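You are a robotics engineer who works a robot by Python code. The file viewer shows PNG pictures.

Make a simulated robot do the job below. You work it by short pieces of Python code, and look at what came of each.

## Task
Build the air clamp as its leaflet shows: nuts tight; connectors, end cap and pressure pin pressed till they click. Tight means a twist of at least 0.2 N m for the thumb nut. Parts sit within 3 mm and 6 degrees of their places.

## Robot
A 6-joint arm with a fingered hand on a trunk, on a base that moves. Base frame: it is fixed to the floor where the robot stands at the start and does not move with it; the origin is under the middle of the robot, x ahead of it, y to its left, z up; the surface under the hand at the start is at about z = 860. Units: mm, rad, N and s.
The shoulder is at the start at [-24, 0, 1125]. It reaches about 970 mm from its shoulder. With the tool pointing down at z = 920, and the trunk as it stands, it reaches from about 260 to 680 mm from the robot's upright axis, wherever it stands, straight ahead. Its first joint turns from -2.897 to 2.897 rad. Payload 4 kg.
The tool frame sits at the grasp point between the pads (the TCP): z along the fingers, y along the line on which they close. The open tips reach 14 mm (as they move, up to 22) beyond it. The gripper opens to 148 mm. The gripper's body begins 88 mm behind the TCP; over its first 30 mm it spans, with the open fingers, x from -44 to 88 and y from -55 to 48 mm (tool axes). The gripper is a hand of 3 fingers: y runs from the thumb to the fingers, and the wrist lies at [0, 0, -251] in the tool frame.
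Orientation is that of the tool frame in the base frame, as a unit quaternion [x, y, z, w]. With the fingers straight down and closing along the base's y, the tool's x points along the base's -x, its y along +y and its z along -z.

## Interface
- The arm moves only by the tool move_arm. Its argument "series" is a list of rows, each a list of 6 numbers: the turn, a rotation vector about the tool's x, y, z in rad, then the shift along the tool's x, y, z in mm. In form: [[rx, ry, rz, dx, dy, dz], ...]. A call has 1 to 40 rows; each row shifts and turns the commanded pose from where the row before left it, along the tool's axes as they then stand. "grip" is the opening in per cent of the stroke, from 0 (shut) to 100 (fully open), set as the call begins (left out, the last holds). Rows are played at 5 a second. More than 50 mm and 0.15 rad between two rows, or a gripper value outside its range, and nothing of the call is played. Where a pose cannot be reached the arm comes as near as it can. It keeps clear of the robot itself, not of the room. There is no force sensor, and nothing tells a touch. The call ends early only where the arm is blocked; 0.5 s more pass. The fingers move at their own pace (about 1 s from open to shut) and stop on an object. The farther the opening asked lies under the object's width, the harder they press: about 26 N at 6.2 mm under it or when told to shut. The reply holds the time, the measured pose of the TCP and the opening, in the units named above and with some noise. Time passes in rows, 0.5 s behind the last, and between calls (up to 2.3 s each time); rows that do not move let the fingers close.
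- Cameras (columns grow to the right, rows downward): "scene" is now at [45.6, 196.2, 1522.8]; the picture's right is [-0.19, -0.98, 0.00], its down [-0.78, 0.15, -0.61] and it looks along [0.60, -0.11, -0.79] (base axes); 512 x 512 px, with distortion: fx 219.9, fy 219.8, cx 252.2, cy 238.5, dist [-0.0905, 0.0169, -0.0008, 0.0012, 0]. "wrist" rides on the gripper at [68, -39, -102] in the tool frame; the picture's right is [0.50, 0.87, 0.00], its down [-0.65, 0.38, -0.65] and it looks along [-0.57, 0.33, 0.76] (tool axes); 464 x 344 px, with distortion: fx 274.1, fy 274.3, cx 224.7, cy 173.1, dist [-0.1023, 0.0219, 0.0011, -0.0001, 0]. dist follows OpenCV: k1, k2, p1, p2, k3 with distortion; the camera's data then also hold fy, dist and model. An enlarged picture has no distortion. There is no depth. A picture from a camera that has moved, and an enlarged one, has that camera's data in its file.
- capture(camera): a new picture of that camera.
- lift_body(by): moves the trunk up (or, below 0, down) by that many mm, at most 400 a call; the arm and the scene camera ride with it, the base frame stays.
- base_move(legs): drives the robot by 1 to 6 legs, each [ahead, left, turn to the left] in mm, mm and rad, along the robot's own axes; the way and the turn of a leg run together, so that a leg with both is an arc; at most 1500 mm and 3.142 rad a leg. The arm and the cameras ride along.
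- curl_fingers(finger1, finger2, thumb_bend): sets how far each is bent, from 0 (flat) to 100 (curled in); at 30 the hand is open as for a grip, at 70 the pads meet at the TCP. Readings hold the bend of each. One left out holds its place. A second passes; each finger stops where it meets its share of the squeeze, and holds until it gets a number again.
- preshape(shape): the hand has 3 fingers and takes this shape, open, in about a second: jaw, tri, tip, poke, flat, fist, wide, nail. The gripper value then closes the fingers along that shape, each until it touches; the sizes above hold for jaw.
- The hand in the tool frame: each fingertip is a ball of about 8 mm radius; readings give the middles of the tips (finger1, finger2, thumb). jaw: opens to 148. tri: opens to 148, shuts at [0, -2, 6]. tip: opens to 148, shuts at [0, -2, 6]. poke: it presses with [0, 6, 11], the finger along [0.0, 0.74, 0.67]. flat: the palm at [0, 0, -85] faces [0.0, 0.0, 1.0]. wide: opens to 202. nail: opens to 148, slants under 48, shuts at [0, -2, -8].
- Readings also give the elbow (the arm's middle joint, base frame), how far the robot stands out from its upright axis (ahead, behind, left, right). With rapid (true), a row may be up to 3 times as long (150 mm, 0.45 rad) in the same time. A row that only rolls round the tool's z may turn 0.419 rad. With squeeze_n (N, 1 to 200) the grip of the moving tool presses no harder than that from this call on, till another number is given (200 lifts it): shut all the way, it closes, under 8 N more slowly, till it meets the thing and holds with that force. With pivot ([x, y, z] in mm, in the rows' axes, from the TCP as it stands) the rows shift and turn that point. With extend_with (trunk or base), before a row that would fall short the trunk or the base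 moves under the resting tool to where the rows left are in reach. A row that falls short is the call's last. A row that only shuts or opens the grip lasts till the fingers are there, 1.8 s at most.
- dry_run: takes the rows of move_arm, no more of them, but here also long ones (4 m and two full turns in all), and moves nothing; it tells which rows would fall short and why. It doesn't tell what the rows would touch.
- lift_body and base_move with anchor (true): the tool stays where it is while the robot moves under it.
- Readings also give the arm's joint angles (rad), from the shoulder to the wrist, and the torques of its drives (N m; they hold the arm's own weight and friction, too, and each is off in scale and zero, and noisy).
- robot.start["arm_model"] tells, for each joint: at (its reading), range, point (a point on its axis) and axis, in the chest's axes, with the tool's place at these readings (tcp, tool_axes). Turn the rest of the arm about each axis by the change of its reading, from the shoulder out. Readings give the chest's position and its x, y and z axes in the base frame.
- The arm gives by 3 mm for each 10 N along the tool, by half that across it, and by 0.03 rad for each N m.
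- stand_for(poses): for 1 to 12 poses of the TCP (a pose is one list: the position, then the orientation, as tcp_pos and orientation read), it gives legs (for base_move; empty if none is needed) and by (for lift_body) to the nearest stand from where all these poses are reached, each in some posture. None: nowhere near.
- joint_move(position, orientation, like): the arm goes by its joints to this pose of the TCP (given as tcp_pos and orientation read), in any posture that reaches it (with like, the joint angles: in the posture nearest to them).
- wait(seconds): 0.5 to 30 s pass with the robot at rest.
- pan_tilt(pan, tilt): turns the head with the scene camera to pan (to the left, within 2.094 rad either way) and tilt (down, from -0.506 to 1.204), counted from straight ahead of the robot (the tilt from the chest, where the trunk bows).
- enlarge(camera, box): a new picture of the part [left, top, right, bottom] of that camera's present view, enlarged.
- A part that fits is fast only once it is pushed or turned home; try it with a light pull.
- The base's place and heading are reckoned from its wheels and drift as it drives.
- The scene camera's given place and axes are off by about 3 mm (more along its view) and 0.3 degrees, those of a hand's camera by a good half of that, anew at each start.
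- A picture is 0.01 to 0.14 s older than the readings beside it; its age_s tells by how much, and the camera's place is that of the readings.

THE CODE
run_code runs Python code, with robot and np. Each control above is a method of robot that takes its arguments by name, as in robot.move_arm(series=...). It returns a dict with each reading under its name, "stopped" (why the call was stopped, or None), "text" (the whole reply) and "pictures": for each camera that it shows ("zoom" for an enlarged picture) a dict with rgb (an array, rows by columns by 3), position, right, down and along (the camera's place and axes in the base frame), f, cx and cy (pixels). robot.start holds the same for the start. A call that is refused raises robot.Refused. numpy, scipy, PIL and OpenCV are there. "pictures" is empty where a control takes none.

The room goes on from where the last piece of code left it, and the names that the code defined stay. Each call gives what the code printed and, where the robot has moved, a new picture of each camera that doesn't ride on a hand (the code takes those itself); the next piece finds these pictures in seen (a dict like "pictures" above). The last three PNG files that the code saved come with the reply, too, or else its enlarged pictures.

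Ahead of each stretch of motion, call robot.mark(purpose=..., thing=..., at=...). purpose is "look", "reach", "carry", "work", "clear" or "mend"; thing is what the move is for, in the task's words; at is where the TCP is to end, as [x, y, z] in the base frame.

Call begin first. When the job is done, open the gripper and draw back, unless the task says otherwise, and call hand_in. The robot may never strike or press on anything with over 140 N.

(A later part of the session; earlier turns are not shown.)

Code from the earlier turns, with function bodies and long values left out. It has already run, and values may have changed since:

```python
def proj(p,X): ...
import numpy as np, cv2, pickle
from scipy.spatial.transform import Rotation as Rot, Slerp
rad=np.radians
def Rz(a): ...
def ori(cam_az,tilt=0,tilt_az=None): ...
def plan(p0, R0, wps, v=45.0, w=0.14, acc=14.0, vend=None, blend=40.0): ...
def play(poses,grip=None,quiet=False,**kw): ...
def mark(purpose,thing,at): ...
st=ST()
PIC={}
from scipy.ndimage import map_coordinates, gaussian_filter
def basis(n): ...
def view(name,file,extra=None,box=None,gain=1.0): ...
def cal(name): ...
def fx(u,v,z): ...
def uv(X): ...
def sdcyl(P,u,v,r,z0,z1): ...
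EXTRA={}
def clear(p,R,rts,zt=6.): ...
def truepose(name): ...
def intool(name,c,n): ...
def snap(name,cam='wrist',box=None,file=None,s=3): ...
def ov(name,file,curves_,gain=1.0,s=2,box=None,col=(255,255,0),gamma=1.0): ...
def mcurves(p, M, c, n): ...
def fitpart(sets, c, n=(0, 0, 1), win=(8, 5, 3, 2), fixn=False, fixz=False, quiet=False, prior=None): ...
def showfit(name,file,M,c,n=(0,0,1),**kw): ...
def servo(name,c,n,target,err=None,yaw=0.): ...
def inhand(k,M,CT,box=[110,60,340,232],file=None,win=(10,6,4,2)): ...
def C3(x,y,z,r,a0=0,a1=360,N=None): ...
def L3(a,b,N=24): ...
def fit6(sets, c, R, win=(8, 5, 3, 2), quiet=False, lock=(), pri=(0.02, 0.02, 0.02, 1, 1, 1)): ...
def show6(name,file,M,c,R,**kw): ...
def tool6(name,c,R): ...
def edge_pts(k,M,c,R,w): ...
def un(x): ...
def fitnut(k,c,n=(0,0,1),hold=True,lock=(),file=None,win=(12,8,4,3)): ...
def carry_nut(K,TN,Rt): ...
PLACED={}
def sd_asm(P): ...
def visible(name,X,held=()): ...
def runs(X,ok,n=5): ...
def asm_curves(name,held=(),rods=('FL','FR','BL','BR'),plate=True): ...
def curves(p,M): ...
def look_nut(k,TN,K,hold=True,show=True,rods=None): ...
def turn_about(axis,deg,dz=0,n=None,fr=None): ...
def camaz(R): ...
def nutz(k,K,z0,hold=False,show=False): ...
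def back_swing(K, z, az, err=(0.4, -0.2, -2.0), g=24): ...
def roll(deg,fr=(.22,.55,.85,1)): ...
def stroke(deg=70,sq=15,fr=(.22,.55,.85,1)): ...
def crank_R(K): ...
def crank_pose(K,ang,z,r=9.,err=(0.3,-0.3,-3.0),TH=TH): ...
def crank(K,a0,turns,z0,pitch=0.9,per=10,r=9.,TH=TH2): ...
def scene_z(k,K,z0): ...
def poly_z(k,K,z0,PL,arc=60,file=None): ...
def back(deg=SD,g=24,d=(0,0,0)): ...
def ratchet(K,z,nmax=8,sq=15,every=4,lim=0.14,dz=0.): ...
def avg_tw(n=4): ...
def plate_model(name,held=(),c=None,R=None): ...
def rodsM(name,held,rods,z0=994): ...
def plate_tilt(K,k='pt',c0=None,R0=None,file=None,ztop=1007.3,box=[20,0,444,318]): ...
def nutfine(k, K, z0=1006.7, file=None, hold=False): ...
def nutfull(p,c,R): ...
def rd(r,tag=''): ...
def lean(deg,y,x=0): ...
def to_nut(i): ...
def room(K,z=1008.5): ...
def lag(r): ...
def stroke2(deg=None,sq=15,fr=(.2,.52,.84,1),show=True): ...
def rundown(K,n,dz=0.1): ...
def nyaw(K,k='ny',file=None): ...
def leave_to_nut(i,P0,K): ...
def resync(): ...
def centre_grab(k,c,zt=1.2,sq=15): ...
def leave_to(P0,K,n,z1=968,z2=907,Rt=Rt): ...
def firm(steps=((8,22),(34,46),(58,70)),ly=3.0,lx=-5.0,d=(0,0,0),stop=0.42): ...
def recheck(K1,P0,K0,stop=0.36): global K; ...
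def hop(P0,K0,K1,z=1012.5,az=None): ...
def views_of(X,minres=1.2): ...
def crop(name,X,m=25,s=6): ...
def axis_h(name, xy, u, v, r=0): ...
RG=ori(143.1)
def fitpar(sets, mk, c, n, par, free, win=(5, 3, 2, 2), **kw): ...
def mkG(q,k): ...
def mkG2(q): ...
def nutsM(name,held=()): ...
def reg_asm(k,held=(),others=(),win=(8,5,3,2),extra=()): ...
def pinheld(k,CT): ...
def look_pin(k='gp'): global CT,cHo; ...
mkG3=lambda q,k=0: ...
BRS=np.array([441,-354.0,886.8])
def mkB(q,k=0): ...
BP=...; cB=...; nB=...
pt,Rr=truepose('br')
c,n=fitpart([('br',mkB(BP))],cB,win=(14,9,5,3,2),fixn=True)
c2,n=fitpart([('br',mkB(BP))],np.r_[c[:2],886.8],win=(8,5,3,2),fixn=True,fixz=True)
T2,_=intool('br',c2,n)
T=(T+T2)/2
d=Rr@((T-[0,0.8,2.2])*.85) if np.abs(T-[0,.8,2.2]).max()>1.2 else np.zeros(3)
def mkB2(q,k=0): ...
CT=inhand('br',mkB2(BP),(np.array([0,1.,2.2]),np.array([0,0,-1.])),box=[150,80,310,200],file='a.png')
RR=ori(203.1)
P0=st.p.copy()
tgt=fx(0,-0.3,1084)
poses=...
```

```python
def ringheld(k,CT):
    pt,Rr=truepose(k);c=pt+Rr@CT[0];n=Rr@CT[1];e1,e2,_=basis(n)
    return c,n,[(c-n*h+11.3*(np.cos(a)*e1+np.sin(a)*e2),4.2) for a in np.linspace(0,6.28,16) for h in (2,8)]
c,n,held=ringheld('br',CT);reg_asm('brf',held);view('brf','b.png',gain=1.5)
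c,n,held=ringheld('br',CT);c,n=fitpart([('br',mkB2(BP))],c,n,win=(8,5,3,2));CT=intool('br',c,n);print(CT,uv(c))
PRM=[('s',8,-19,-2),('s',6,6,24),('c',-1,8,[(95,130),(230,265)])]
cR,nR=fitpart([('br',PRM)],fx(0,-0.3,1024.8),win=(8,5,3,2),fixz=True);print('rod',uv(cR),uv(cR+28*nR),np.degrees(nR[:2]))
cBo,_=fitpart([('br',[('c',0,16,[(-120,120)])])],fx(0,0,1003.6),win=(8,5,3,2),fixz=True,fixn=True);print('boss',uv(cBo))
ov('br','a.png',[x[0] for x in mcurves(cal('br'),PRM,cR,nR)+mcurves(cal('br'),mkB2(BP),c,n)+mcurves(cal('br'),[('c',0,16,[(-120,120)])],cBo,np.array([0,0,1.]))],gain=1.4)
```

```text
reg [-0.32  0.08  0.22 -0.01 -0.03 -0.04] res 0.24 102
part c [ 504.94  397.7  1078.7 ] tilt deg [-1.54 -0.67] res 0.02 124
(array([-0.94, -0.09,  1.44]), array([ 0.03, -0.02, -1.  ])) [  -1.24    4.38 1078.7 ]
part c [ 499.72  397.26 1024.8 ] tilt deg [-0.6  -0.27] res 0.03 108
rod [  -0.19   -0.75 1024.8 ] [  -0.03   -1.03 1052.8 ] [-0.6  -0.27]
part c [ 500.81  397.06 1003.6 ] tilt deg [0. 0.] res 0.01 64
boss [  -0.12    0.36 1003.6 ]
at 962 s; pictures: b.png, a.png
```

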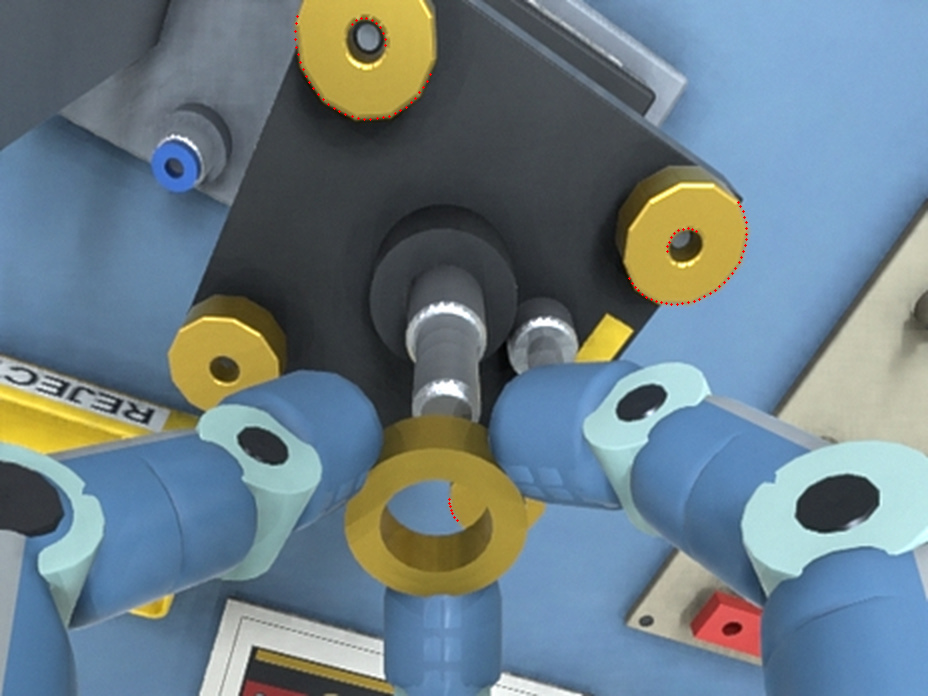

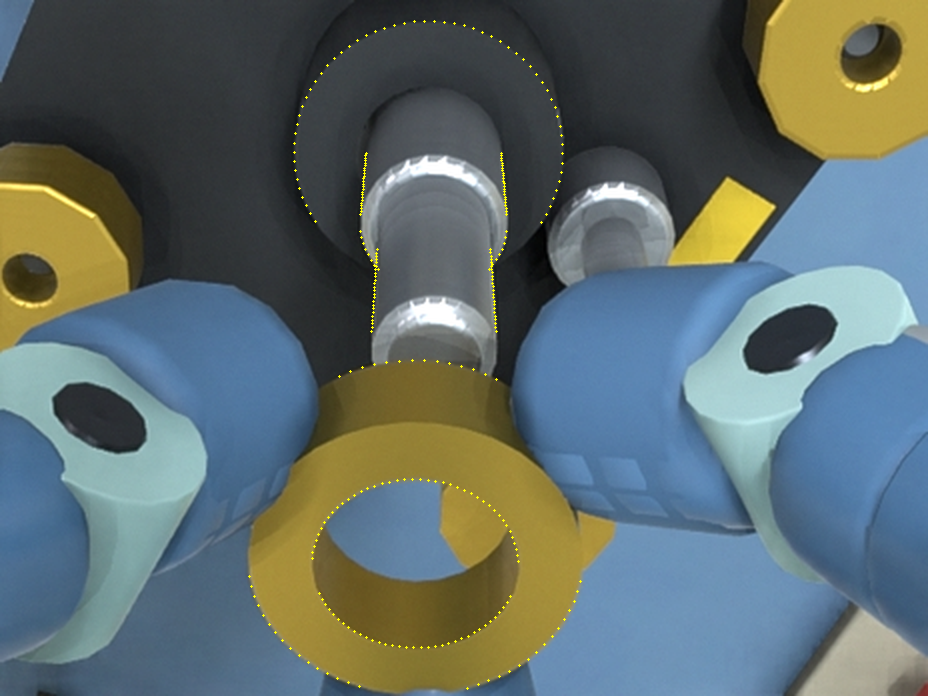

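```python
cb=c-10*n
pA,R1=servo('br',cb,n,np.r_[(cR+28*nR)[:2],1058.5]);pB,_=servo('br',cb,n,np.r_[cR[:2],1029])
poses=[(st.p+(pA-st.p)*[.5,.5,.25],Slerp([0,1],Rot.from_matrix([st.R,R1]))(.5).as_matrix()),(st.p+(pA-st.p)*[1,1,.65],R1),(pA,R1)]
poses+=[(pA+(pB-pA)*f,R1) for f in (.15,.4,.68,.9,1)]
play(poses)
def look_ring(k='br',M=None):
    global CT
    snap(k+'f',box=[70,10,390,250],s=2);snap(k,box=[150,80,310,200],s=2)
    c,n,held=ringheld(k,CT);reg_asm(k+'f',held);view(k+'f','b.png',gain=1.5)
    M=M or [('c',0,BP['ro'],[(95,150),(210,265)]),('c',0,BP['ri'],[(-85,85)]),('c',-10,BP['ro'],[(-28,28)]),('c',0,BP['ri'],[(95,120),(240,265)])]
    c,n,held=ringheld(k,CT);c,n=fitpart([(k,M)],c,n,win=(6,4,3,2));CT=intool(k,c,n);print('tool',CT,'top',uv(c),'bottom',uv(c-10*n))
    ov(k,'a.png',[x[0] for x in mcurves(cal(k),M,c,n)+mcurves(cal(k),[('s',6,18,27),('c',27,6,[(100,260)])],cR,nR)],gain=1.4)
    return c,n
c,n=look_ring()
```

```text
t 964.2 tcp [ 499.2  397.2 1040.4] err [ 1.28 -0.59  0.38] rot err deg [-0.04 -0.12  0.  ] w 22.4 stopped None
  tips [[16.9, 8.9, 5.8], [-18.5, 10.3, 4.7], [-0.2, -19.6, 5.6]] q [-0.459, 0.367, 0.0, 1.634, -0.056, 1.054, -0.618] tau [-0.61, -23.28, -0.3, -5.15, -0.07, 0.13, -0.11]
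reg [-0.07 -0.66 -0.21 -0.02  0.05 -0.18] res 0.26 85
part c [ 499.5   397.15 1038.7 ] tilt deg [0.85 0.27] res 0.01 98
tool (array([-1.37,  0.04,  1.24]), array([ 0.01, -0.01, -1.  ])) top [  -0.05   -0.95 1038.7 ] bottom [   0.01   -1.09 1028.7 ]
at 964 s; pictures: scene, b.png, a.png
```

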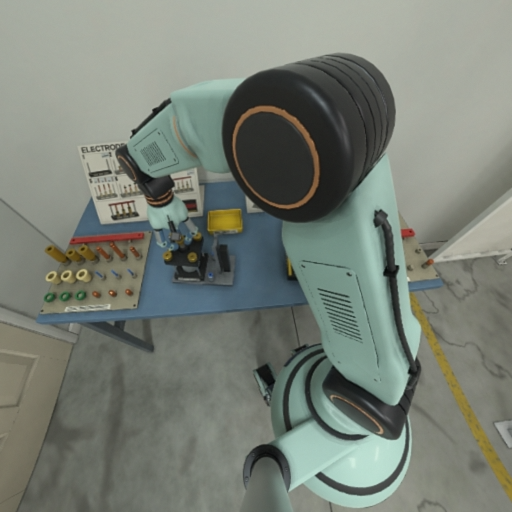

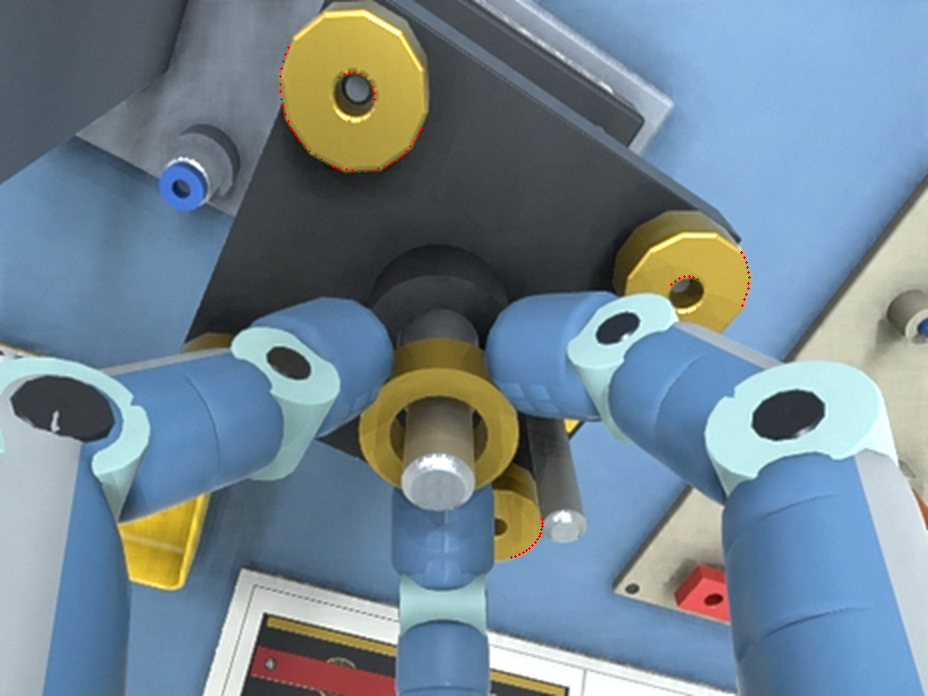

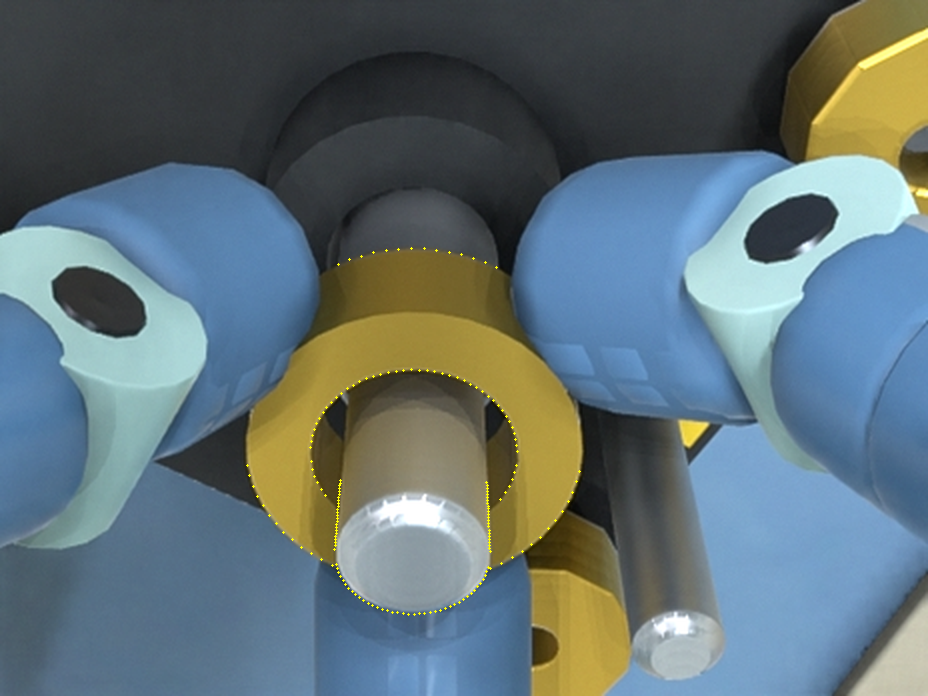

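```python
d=fx(-0.2,0.3,0)-fx(0,0,0);P0=st.p.copy();R0=st.R.copy()
r=play([(P0+d+[0,0,-2.5],R0),(P0+d+[0,0,-5],R0),(P0+d+[0,0,-8],R0)])
c,n=look_ring()
if r['joint torques'][1]<-21 and (c-10*n)[2]<1023.3:
    dz=1005.4-(c-10*n)[2];P0=st.p.copy()
    r=play([(P0+[0,0,dz*f],R0) for f in (.3,.65,.88,1)])
    c,n=look_ring()
```

```text
t 965.0 tcp [ 497.8  396.7 1032.4] err [-0.44 -1.25  0.38] rot err deg [-0.04 -0.12  0.  ] w 22.4 stopped None
  tips [[16.9, 8.9, 5.8], [-18.5, 10.3, 4.7], [-0.2, -19.6, 5.6]] q [-0.459, 0.375, 0.0, 1.644, -0.056, 1.033, -0.618] tau [-0.58, -24.23, -0.65, -5.29, -0.18, 0.17, -0.08]
reg [ 0.01 -0.49 -0.03  0.01 -0.01 -0.02] res 0.23 73
part c [ 499.48  397.27 1030.52] tilt deg [0.7  0.22] res 0.01 99
tool (array([-1.29,  0.02,  1.17]), array([ 0.02, -0.01, -1.  ])) top [  -0.17   -0.99 1030.52] bottom [  -0.12   -1.11 1020.52]
t 966.3 tcp [ 497.9  397.2 1020.7] err [-0.34 -0.75  3.8 ] rot err deg [ 0.17 -0.36 -0.  ] w 22.4 stopped None
  tips [[13.0, 6.9, 4.6], [-16.0, 9.1, 4.5], [-0.1, -16.5, 5.1]] q [-0.457, 0.389, 0.0, 1.662, -0.058, 1.0, -0.616] tau [-0.67, -17.9, -0.69, -3.93, -0.18, -0.07, -0.16]
reg [-0.41 -1.52  0.42  0.04 -0.05  0.  ] res 0.24 75
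part c [ 500.64  397.53 1014.72] tilt deg [-9.73 -9.35] res 0.35 48
tool (array([-2.98,  1.29,  4.6 ]), array([ 0.17, -0.2 , -0.97])) top [  -0.56    0.13 1014.72] bottom [  -2.39    1.62 1005.  ]
at 967 s; pictures: scene, b.png, a.png
```

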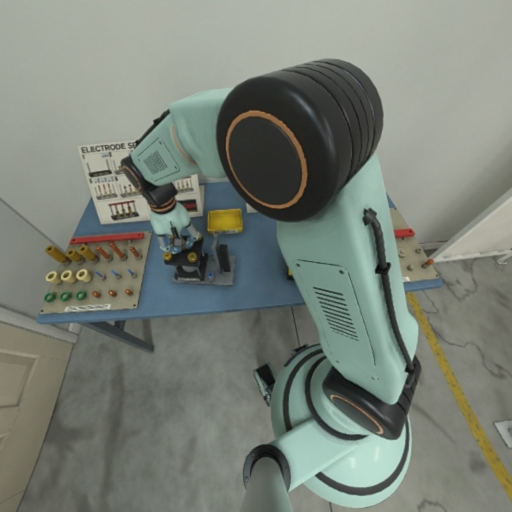

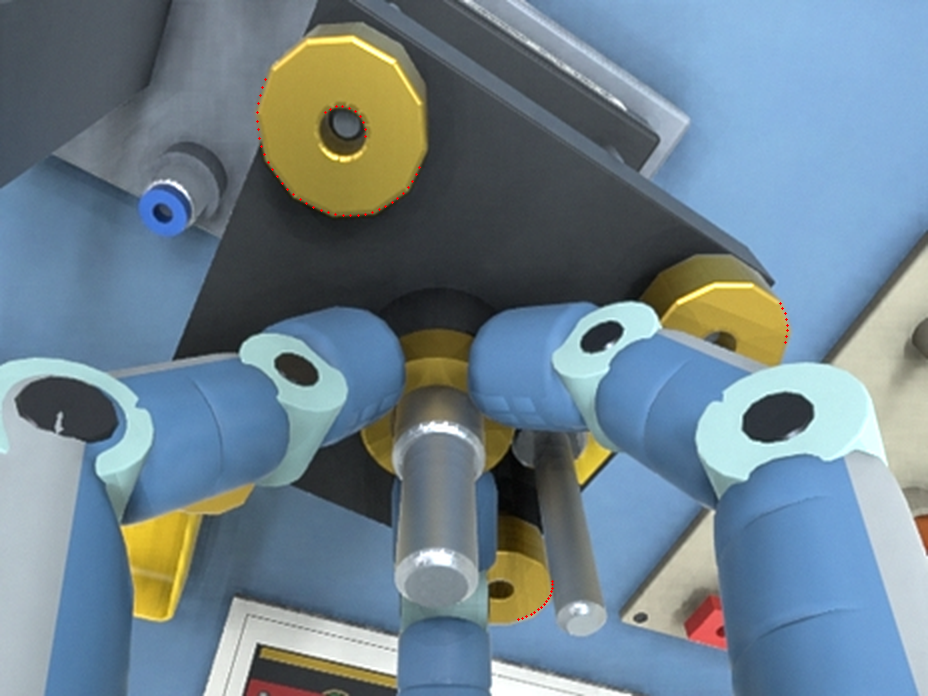

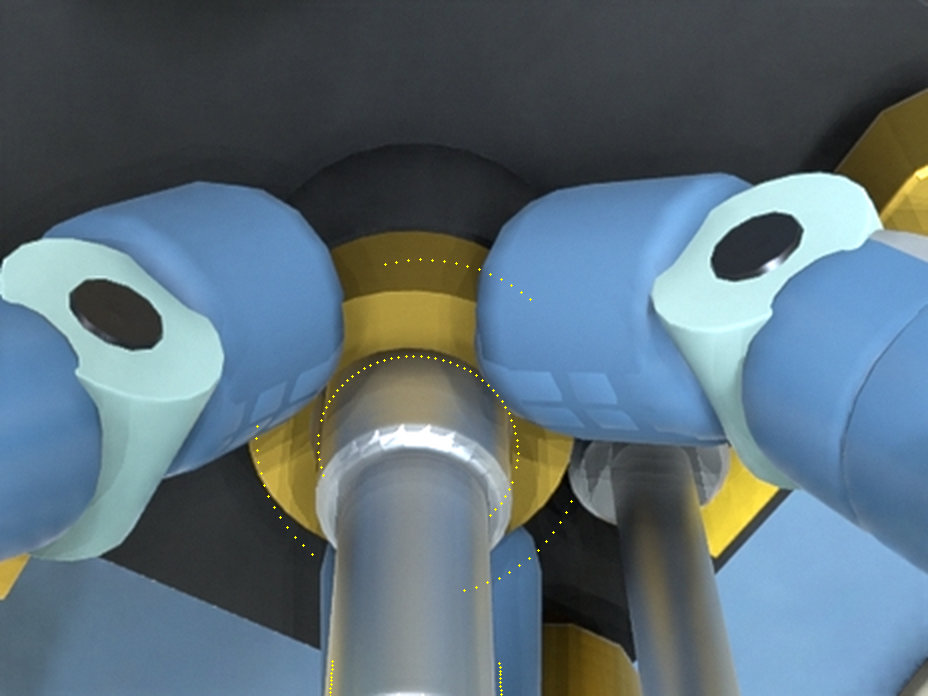

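```python
mark('clear','brass ring',st.p+[0,0,80])
r=play([(st.p+[0,0,3],R0),(st.p+[0,0,4.5],R0)],grip=25)
snap('brf',box=[70,10,390,250],s=2);snap('br',box=[150,80,310,200],s=2)
reg_asm('brf',[]);view('brf','b.png',gain=1.5)
M=[('c',0,BP['ro'],[(-30,30),(95,140),(220,265)]),('c',-10,BP['ro'],[(-28,28)])]
c,n=fitpart([('br',M)],fx(0,-.6,1013.6),win=(8,5,3,2),fixn=True);print(uv(c));showfit('br','a.png',M,c,n,gain=1.6)
```

```text
t 968.1 tcp [ 498.   396.2 1022.5] err [-0.24 -1.75  1.1 ] rot err deg [-0.05 -0.23  0.12] w 36.9 stopped None
  tips [[21.9, 11.9, 6.0], [-23.3, 11.8, 5.4], [-0.5, -25.3, 5.5]] q [-0.457, 0.387, 0.0, 1.658, -0.058, 1.007, -0.618] tau [-0.75, -24.32, -0.89, -5.39, -0.04, 0.25, -0.14]
reg [ 0.64 -1.5   0.72  0.12  0.04  0.09] res 0.26 87
part c [ 499.22  396.71 1014.07] tilt deg [0. 0.] res 0.00 56
[   0.41   -1.18 1014.07]
at 968 s; pictures: scene, b.png, a.png
```

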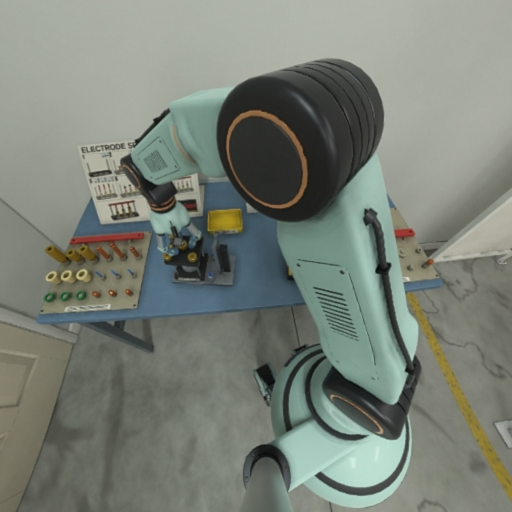

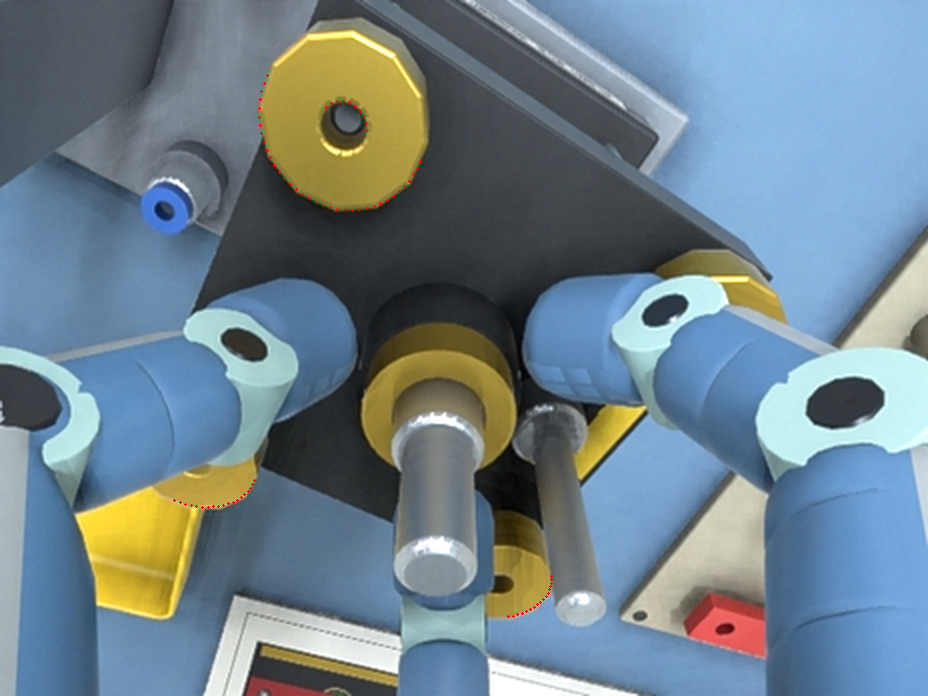

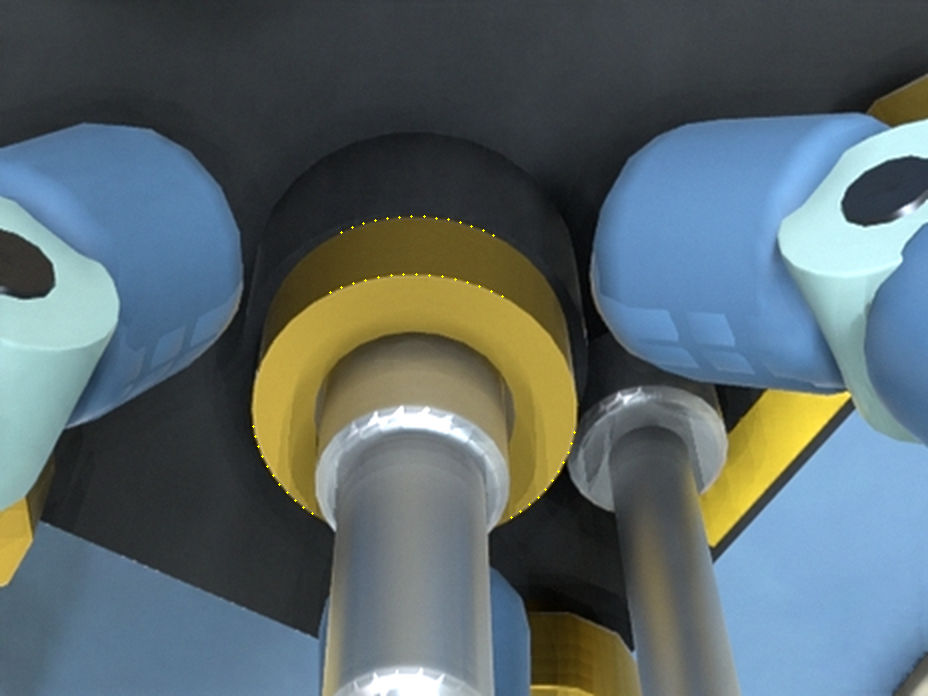

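```python
PLACED['bring']=lambda P: sdcyl(P,0,-.7,14,1003,1014);EXTRA['bring']=PLACED['bring']
print(views_of([fx(98,-21,1035),fx(98,21,1035),fx(120,0,1003)],1.2))
print(views_of([[577,-255,895],[580,-425,895]],1.0))
snap('fk',cam='scene',box=[195,222,240,267],s=2);view('fk','a.png',gain=1.8)
```

```text
[('zfix', np.float64(2.1), [135.0, 224.0, 1526.0]), ('zwfix', np.float64(2.1), [466.0, 202.0, 1298.0]), ('f1', np.float64(2.2), [350.0, 309.0, 1055.0]), ('f1s', np.float64(1.8), [135.0, 224.0, 1525.0]), ('c1s', np.float64(2.1), [135.0, 224.0, 1526.0]), ('o4', np.float64(1.4), [509.0, 476.0, 1121.0]), ('o4s', np.float64(1.8), [135.0, 224.0, 1525.0]), ('o5s', np.float64(2.1), [135.0, 224.0, 1525.0]), ('p4w', np.float64(1.4), [510.0, 473.0, 1124.0]), ('p4t', np.float64(4.2), [510.0, 473.0, 1124.0]), ('g4', np.float64(2.3), [511.0, 475.0, 1176.0]), ('h5', np.float64(1.6), [510.0, 477.0, 1197.0]), ('h5s', np.float64(2.0), [135.0, 224.0, 1525.0]), ('h6', np.float64(1.8), [512.0, 479.0, 1165.0]), ('pt', np.float64(2.1), [456.0, 379.0, 1140.0])]
[('s2tray', np.float64(1.4), [135.0, 224.0, 1525.0]), ('t2d', np.float64(1.6), [475.0, -21.0, 1009.0]), ('r1', np.float64(1.0), [535.0, -42.0, 1016.0]), ('s_pr0', np.float64(1.6), [135.0, 223.0, 1526.0]), ('p1s', np.float64(1.6), [135.0, 223.0, 1526.0]), ('p3w', np.float64(1.2), [750.0, -345.0, 1058.0]), ('u1w', np.float64(1.2), [746.0, -236.0, 1048.0]), ('h1w', np.float64(1.0), [667.0, -57.0, 1017.0]), ('tw', np.float64(1.2), [395.0, -183.0, 1012.0]), ('brw', np.float64(1.3), [377.0, -306.0, 1018.0])]
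at 968 s; pictures: a.png
```

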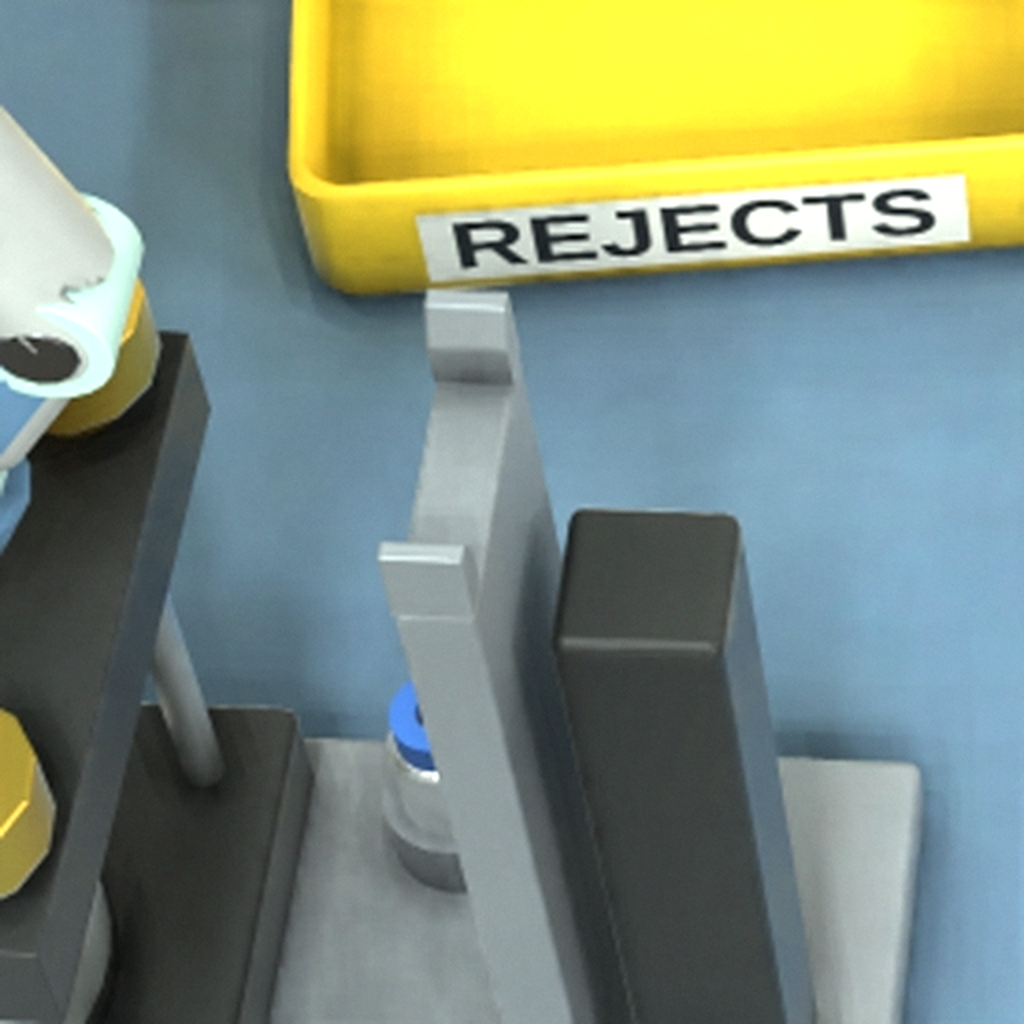

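```python
FORK=[np.array([fx(94,v,z) for v,z in [(-21,1015),(-21,1035),(-19,1035),(-14,1029),(-14,1023),(14,1023),(14,1029),(19,1035),(21,1035),(21,1015)]])]
dense=lambda P:np.concatenate([np.linspace(a,b,6) for a,b in zip(P[:-1],P[1:])])
ov('p4t','a.png',[dense(FORK[0])],gain=1.4)
def levM(q,side=(-1,),ends=True,top=(-1,1),holes='ABC',xr=None):
    # lever axes: origin at hole B on the top face, x towards C
    x0,x1=q['x0'],q['x1'];w=q['w'];M=[]
    for s in top:M.append(L3((x0+3,s*w,0),(x1-3,s*w,0),60))
    for s in side:M.append(L3((x0+3,s*w,-q['t']),(x1-3,s*w,-q['t']),60))
    if ends:M+=[L3((x0,-w+2,0),(x0,w-2,0),14),L3((x1,-w+2,0),(x1,w-2,0),14)]
    for h in holes:M.append(C3(q['x'+h],0,0,q['r'+h],N=24))
    return M
LP=dict(x0=-38,x1=129,w=13,t=14,xA=-27,xB=0,xC=117.6,rA=5,rB=6.7,rC=4.4)
cL=np.array([577.5,-294.6,895.]);RL=Rz(rad(-88.75))
show6('s_pr0','b.png',levM(LP),cL,RL,gain=1.2)
show6('brw','c.png',levM(LP),cL,RL,gain=1.2)
```

```text
at 968 s; pictures: a.png, b.png, c.png
```

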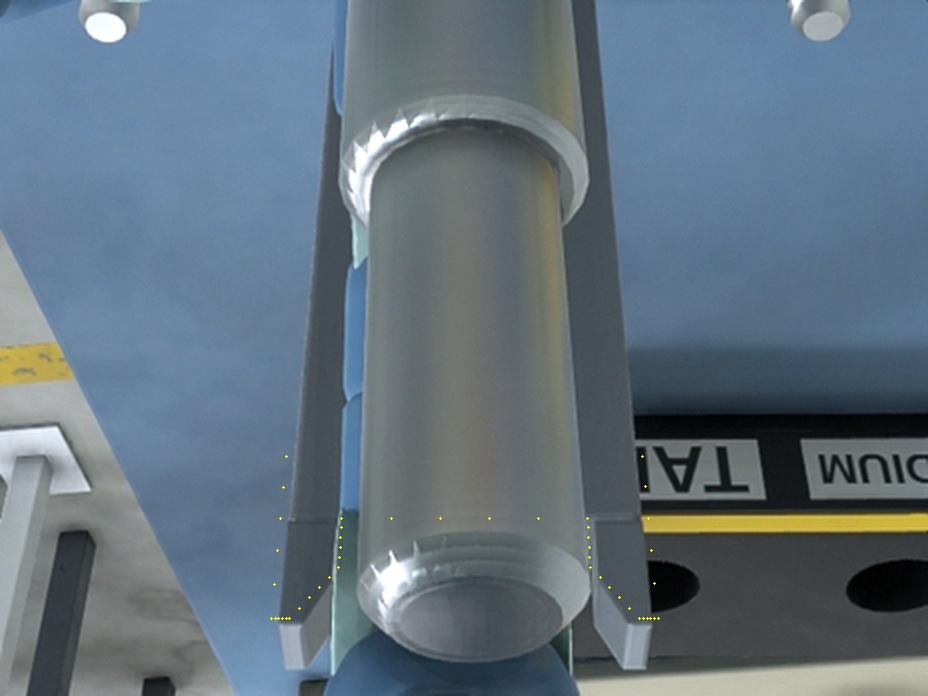

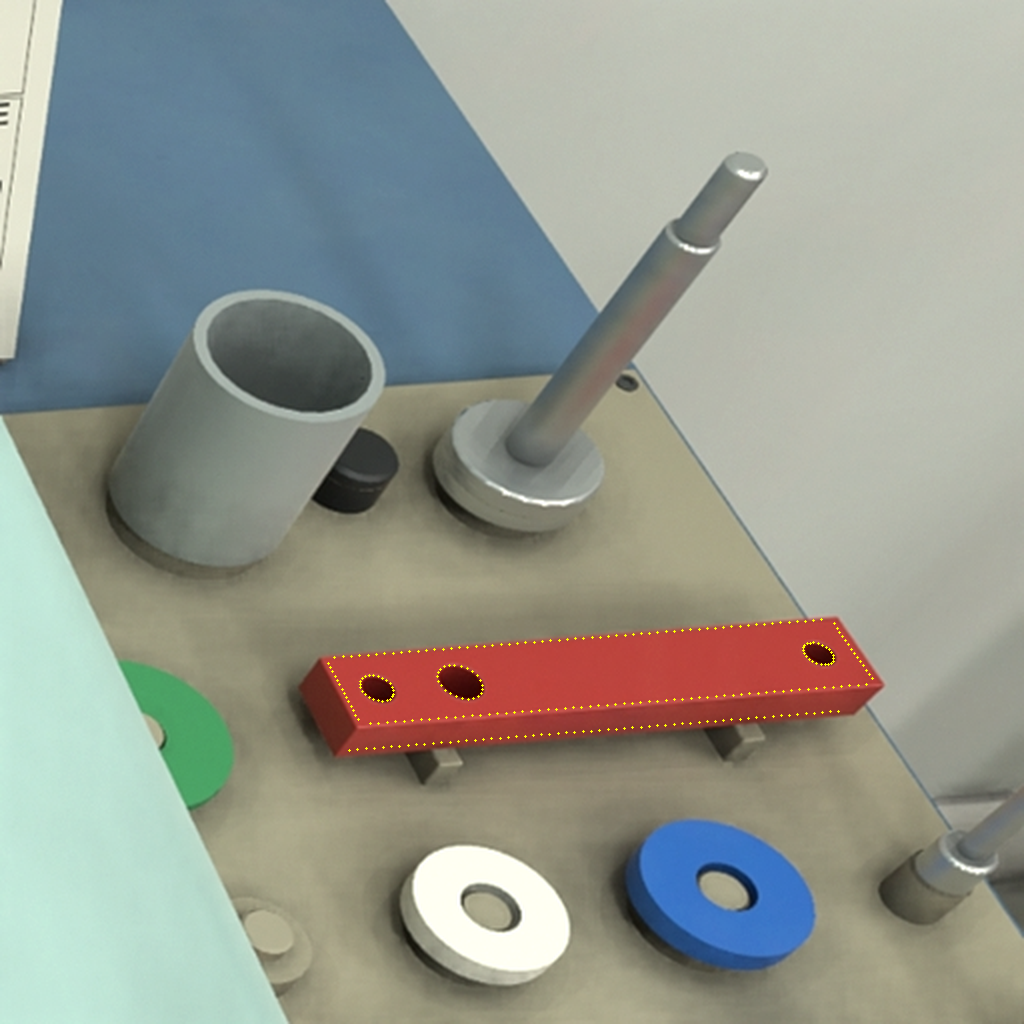

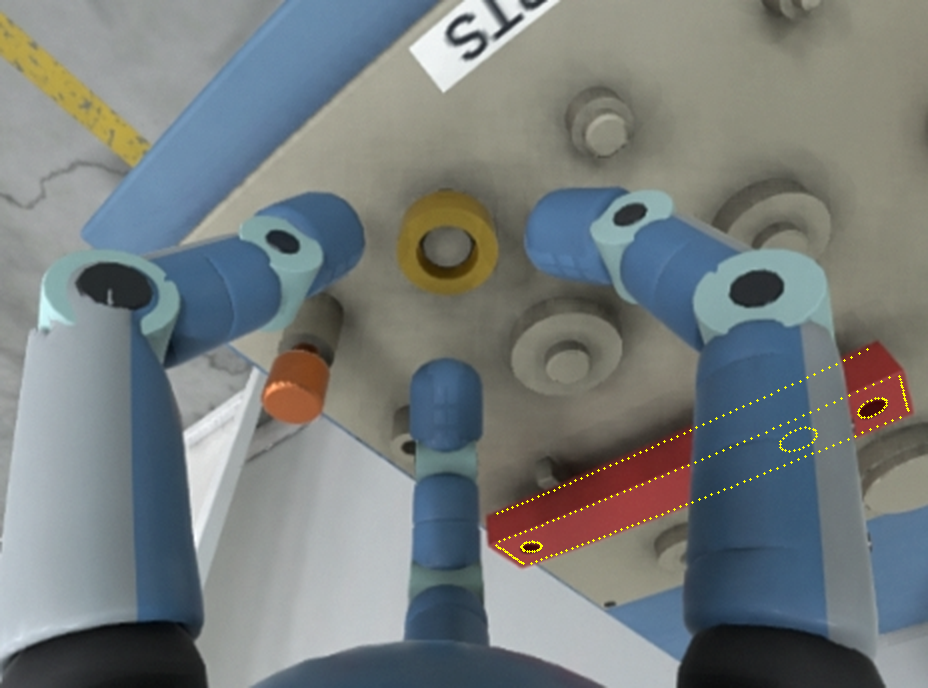

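```python
resync()
RLg=ori(121.25);gl=cL+RL@np.array([41,7,0])
P0=st.p.copy();R0=st.R.copy()
wps=[(np.r_[P0[:2],1100],R0),(np.r_[570,100,1092],ori(160)),(np.r_[580,-170,1020],RLg),(np.r_[gl[:2],965],RLg),(np.r_[gl[:2],922],RLg)]
poses=plan(P0,R0,wps,v=46,acc=14,vend=9,blend=24)
print([clear(p_,R_,40)[0] for p_,R_ in [(P0,R0)]+poses[:5]],min(clear(p_,R_,40)[0][1][0] for p_,R_ in poses[5:]),len(poses))
```

```text
resync [-0.24 -1.75  1.1 ] [-0.05 -0.23  0.12]
[('nutBL', (0.6, 'f')), ('nutBL', (13.0, 'f')), ('gpin', (22.0, 'f')), ('prod', (39.2, 'f')), ('prod', (37.7, 'f')), ('post', (53.5, 'f'))] 46.6 23
at 968 s; pictures: none, as the robot has not moved
```

```python
mark('reach','lever',np.r_[gl[:2],894])
play(poses,grip=39);resync()
snap('lv',box=[100,0,400,225],s=2);snap('lv2',box=[90,130,290,280],s=2)
show6('lv','a.png',levM(LP),cL,RL,gain=1.2);show6('lv2','b.png',levM(LP),cL,RL,gain=1.2)
snap('pts',cam='scene',box=[155,220,220,285],s=2);view('pts','c.png',gain=1.8)
```

```text
t 973.2 tcp [ 588.1 -335.8  918.9] err [ 2.71 -0.36 -3.1 ] rot err deg [-0.    0.32  0.21] w 57.5 stopped None
  tips [[32.1, 18.4, 6.1], [-32.2, 18.3, 5.8], [0.0, -37.5, 6.5]] q [1.033, 0.728, 0.0, 1.463, 0.143, 0.892, -0.803] tau [1.71, -29.73, -0.35, -4.88, -0.14, 0.14, -0.23]
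resync [ 2.71 -0.36 -3.1 ] [-0.    0.32  0.21]
at 973 s; pictures: scene, a.png, b.png, c.png
```

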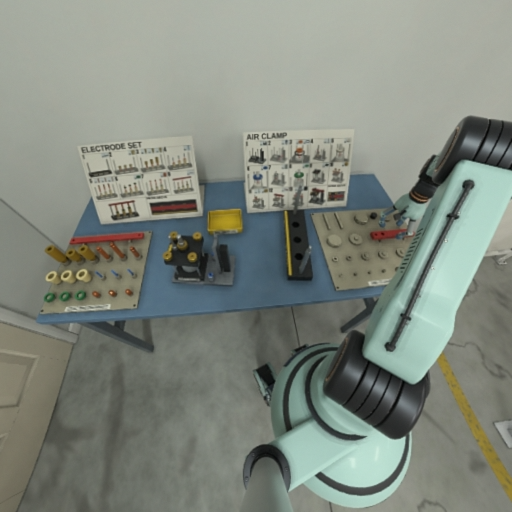

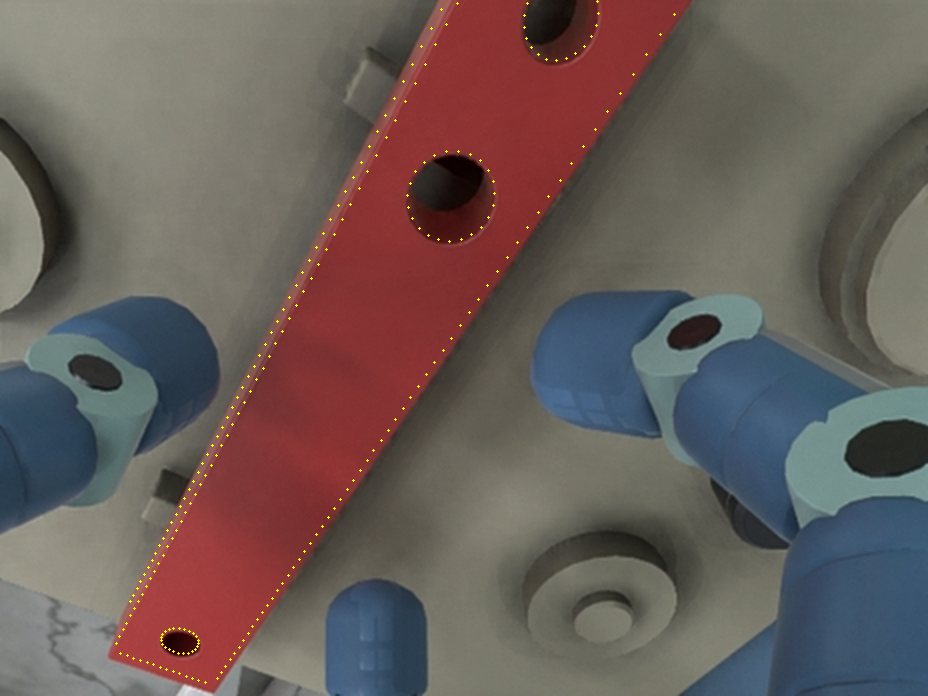

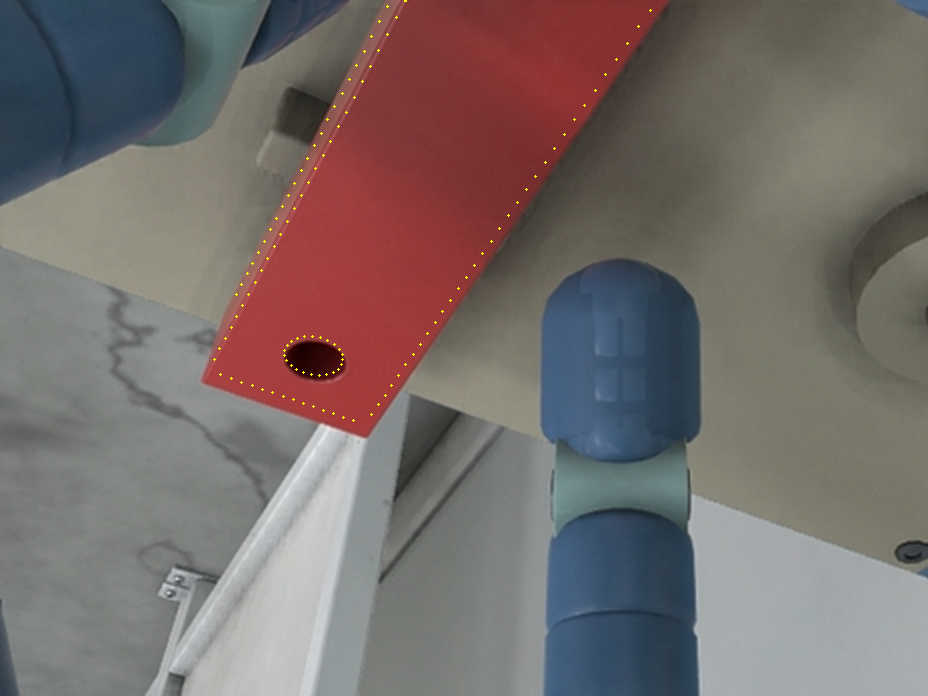

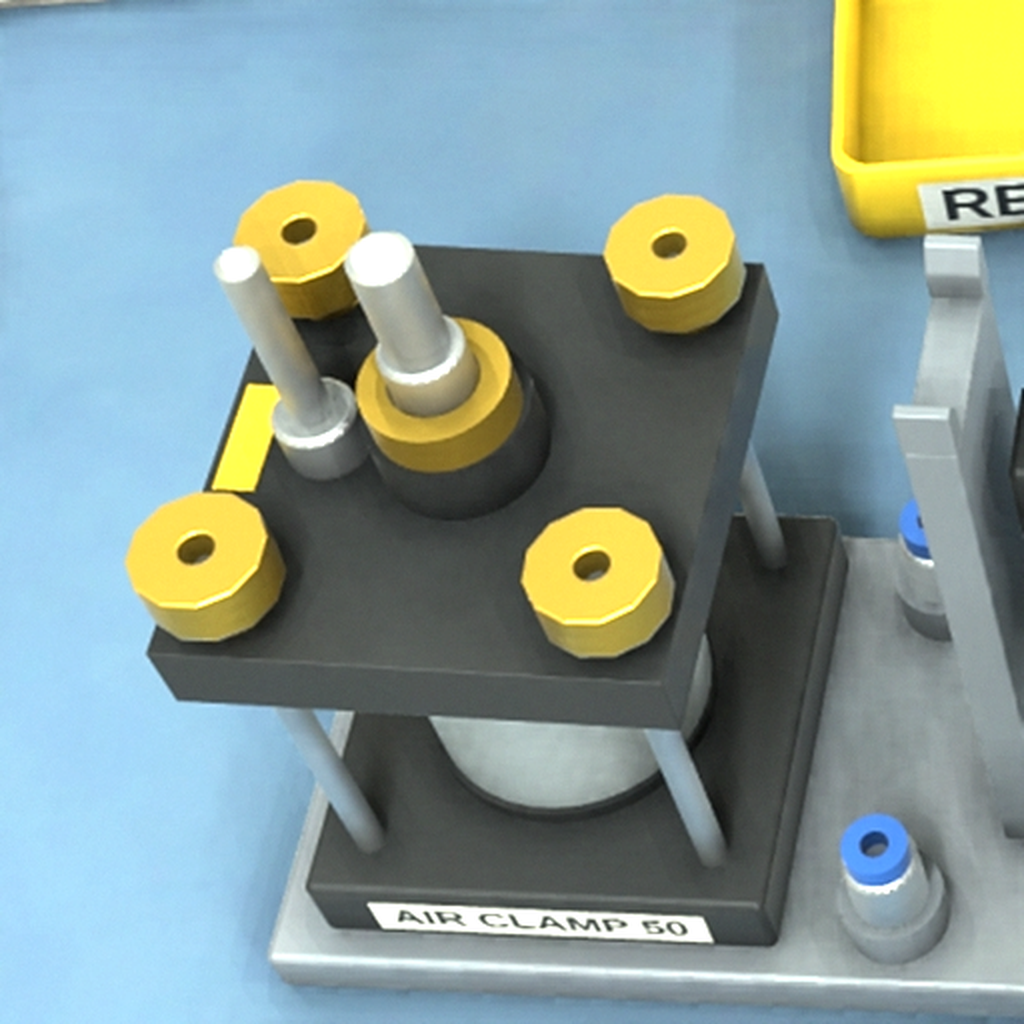

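```python
def fitpar6(sets,c,R,par,free,lock=(),win=(5,3,2,2)):
    par=dict(par);G={k:np.sqrt(sum(np.gradient(gaussian_filter(PIC[k]['rgb'].astype(float),(.8,.8,0)),axis=a)**2 for a in (0,1)).sum(2)) for k,_ in sets}
    for it in range(3):
        c,R=fit6([(k,mk(par)) for k,mk in sets],c,R,win=win if it==0 else (2,2),quiet=it<2,lock=lock)
        for f,rg in free.items():
            vs=par[f]+np.linspace(-rg,rg,41)/(1+it);sc=[]
            for v in vs:
                q=dict(par);q[f]=v;s=0
                for k,mk in sets:
                    X=c+np.concatenate(mk(q))@R.T;s+=np.sqrt(map_coordinates(G[k],proj(cal(k),X).T[::-1],order=1,mode='constant')).sum()
                sc.append(s)
            par[f]=float(vs[int(np.argmax(sc))])
    print({k:round(v,2) for k,v in par.items()});return c,R,par
LP.update(w=14,x1=131.5,t=16,x0=-40)
mk=lambda q:levM(q)
cL,RL,LP=fitpar6([('lv',mk),('lv2',mk)],cL,RL,LP,dict(w=.6,x1=1.5,t=3,xA=.6,xC=.8,rA=.3,rB=.3,rC=.3),lock=(2,3,4))
show6('lv','a.png',levM(LP),cL,RL,gain=1.2);show6('lv2','b.png',levM(LP),cL,RL,gain=1.2)
c_,R_,LPs=fitpar6([('s_pr0',mk)],cL,RL,LP,dict(t=3,x0=2,x1=2),lock=(2,3,4));show6('s_pr0','c.png',levM(LPs),c_,R_,gain=1.2)
print(tool6('lv',cL,RL))
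```

```text
part c [ 577.57 -295.26  895.  ] tilt deg [0. 0.] az -88.54 res 0.24 353
{'x0': -40, 'x1': 131.5, 'w': 13.94, 't': 14.5, 'xA': -27.2, 'xB': 0, 'xC': 117.76, 'rA': 5.12, 'rB': 6.63, 'rC': 4.48}
part c [ 577.23 -294.69  895.  ] tilt deg [0. 0.] az -88.68 res 0.02 285
{'x0': -39.97, 'x1': 131.45, 'w': 13.94, 't': 15.08, 'xA': -27.2, 'xB': 0, 'xC': 117.76, 'rA': 5.12, 'rB': 6.63, 'rC': 4.48}
(array([39.16, -9.35, 24.8 ]), array([[-1.,  0.,  0.],
       [ 0.,  1., -0.],
       [-0., -0., -1.]]))
at 973 s; pictures: a.png, b.png, c.png
```

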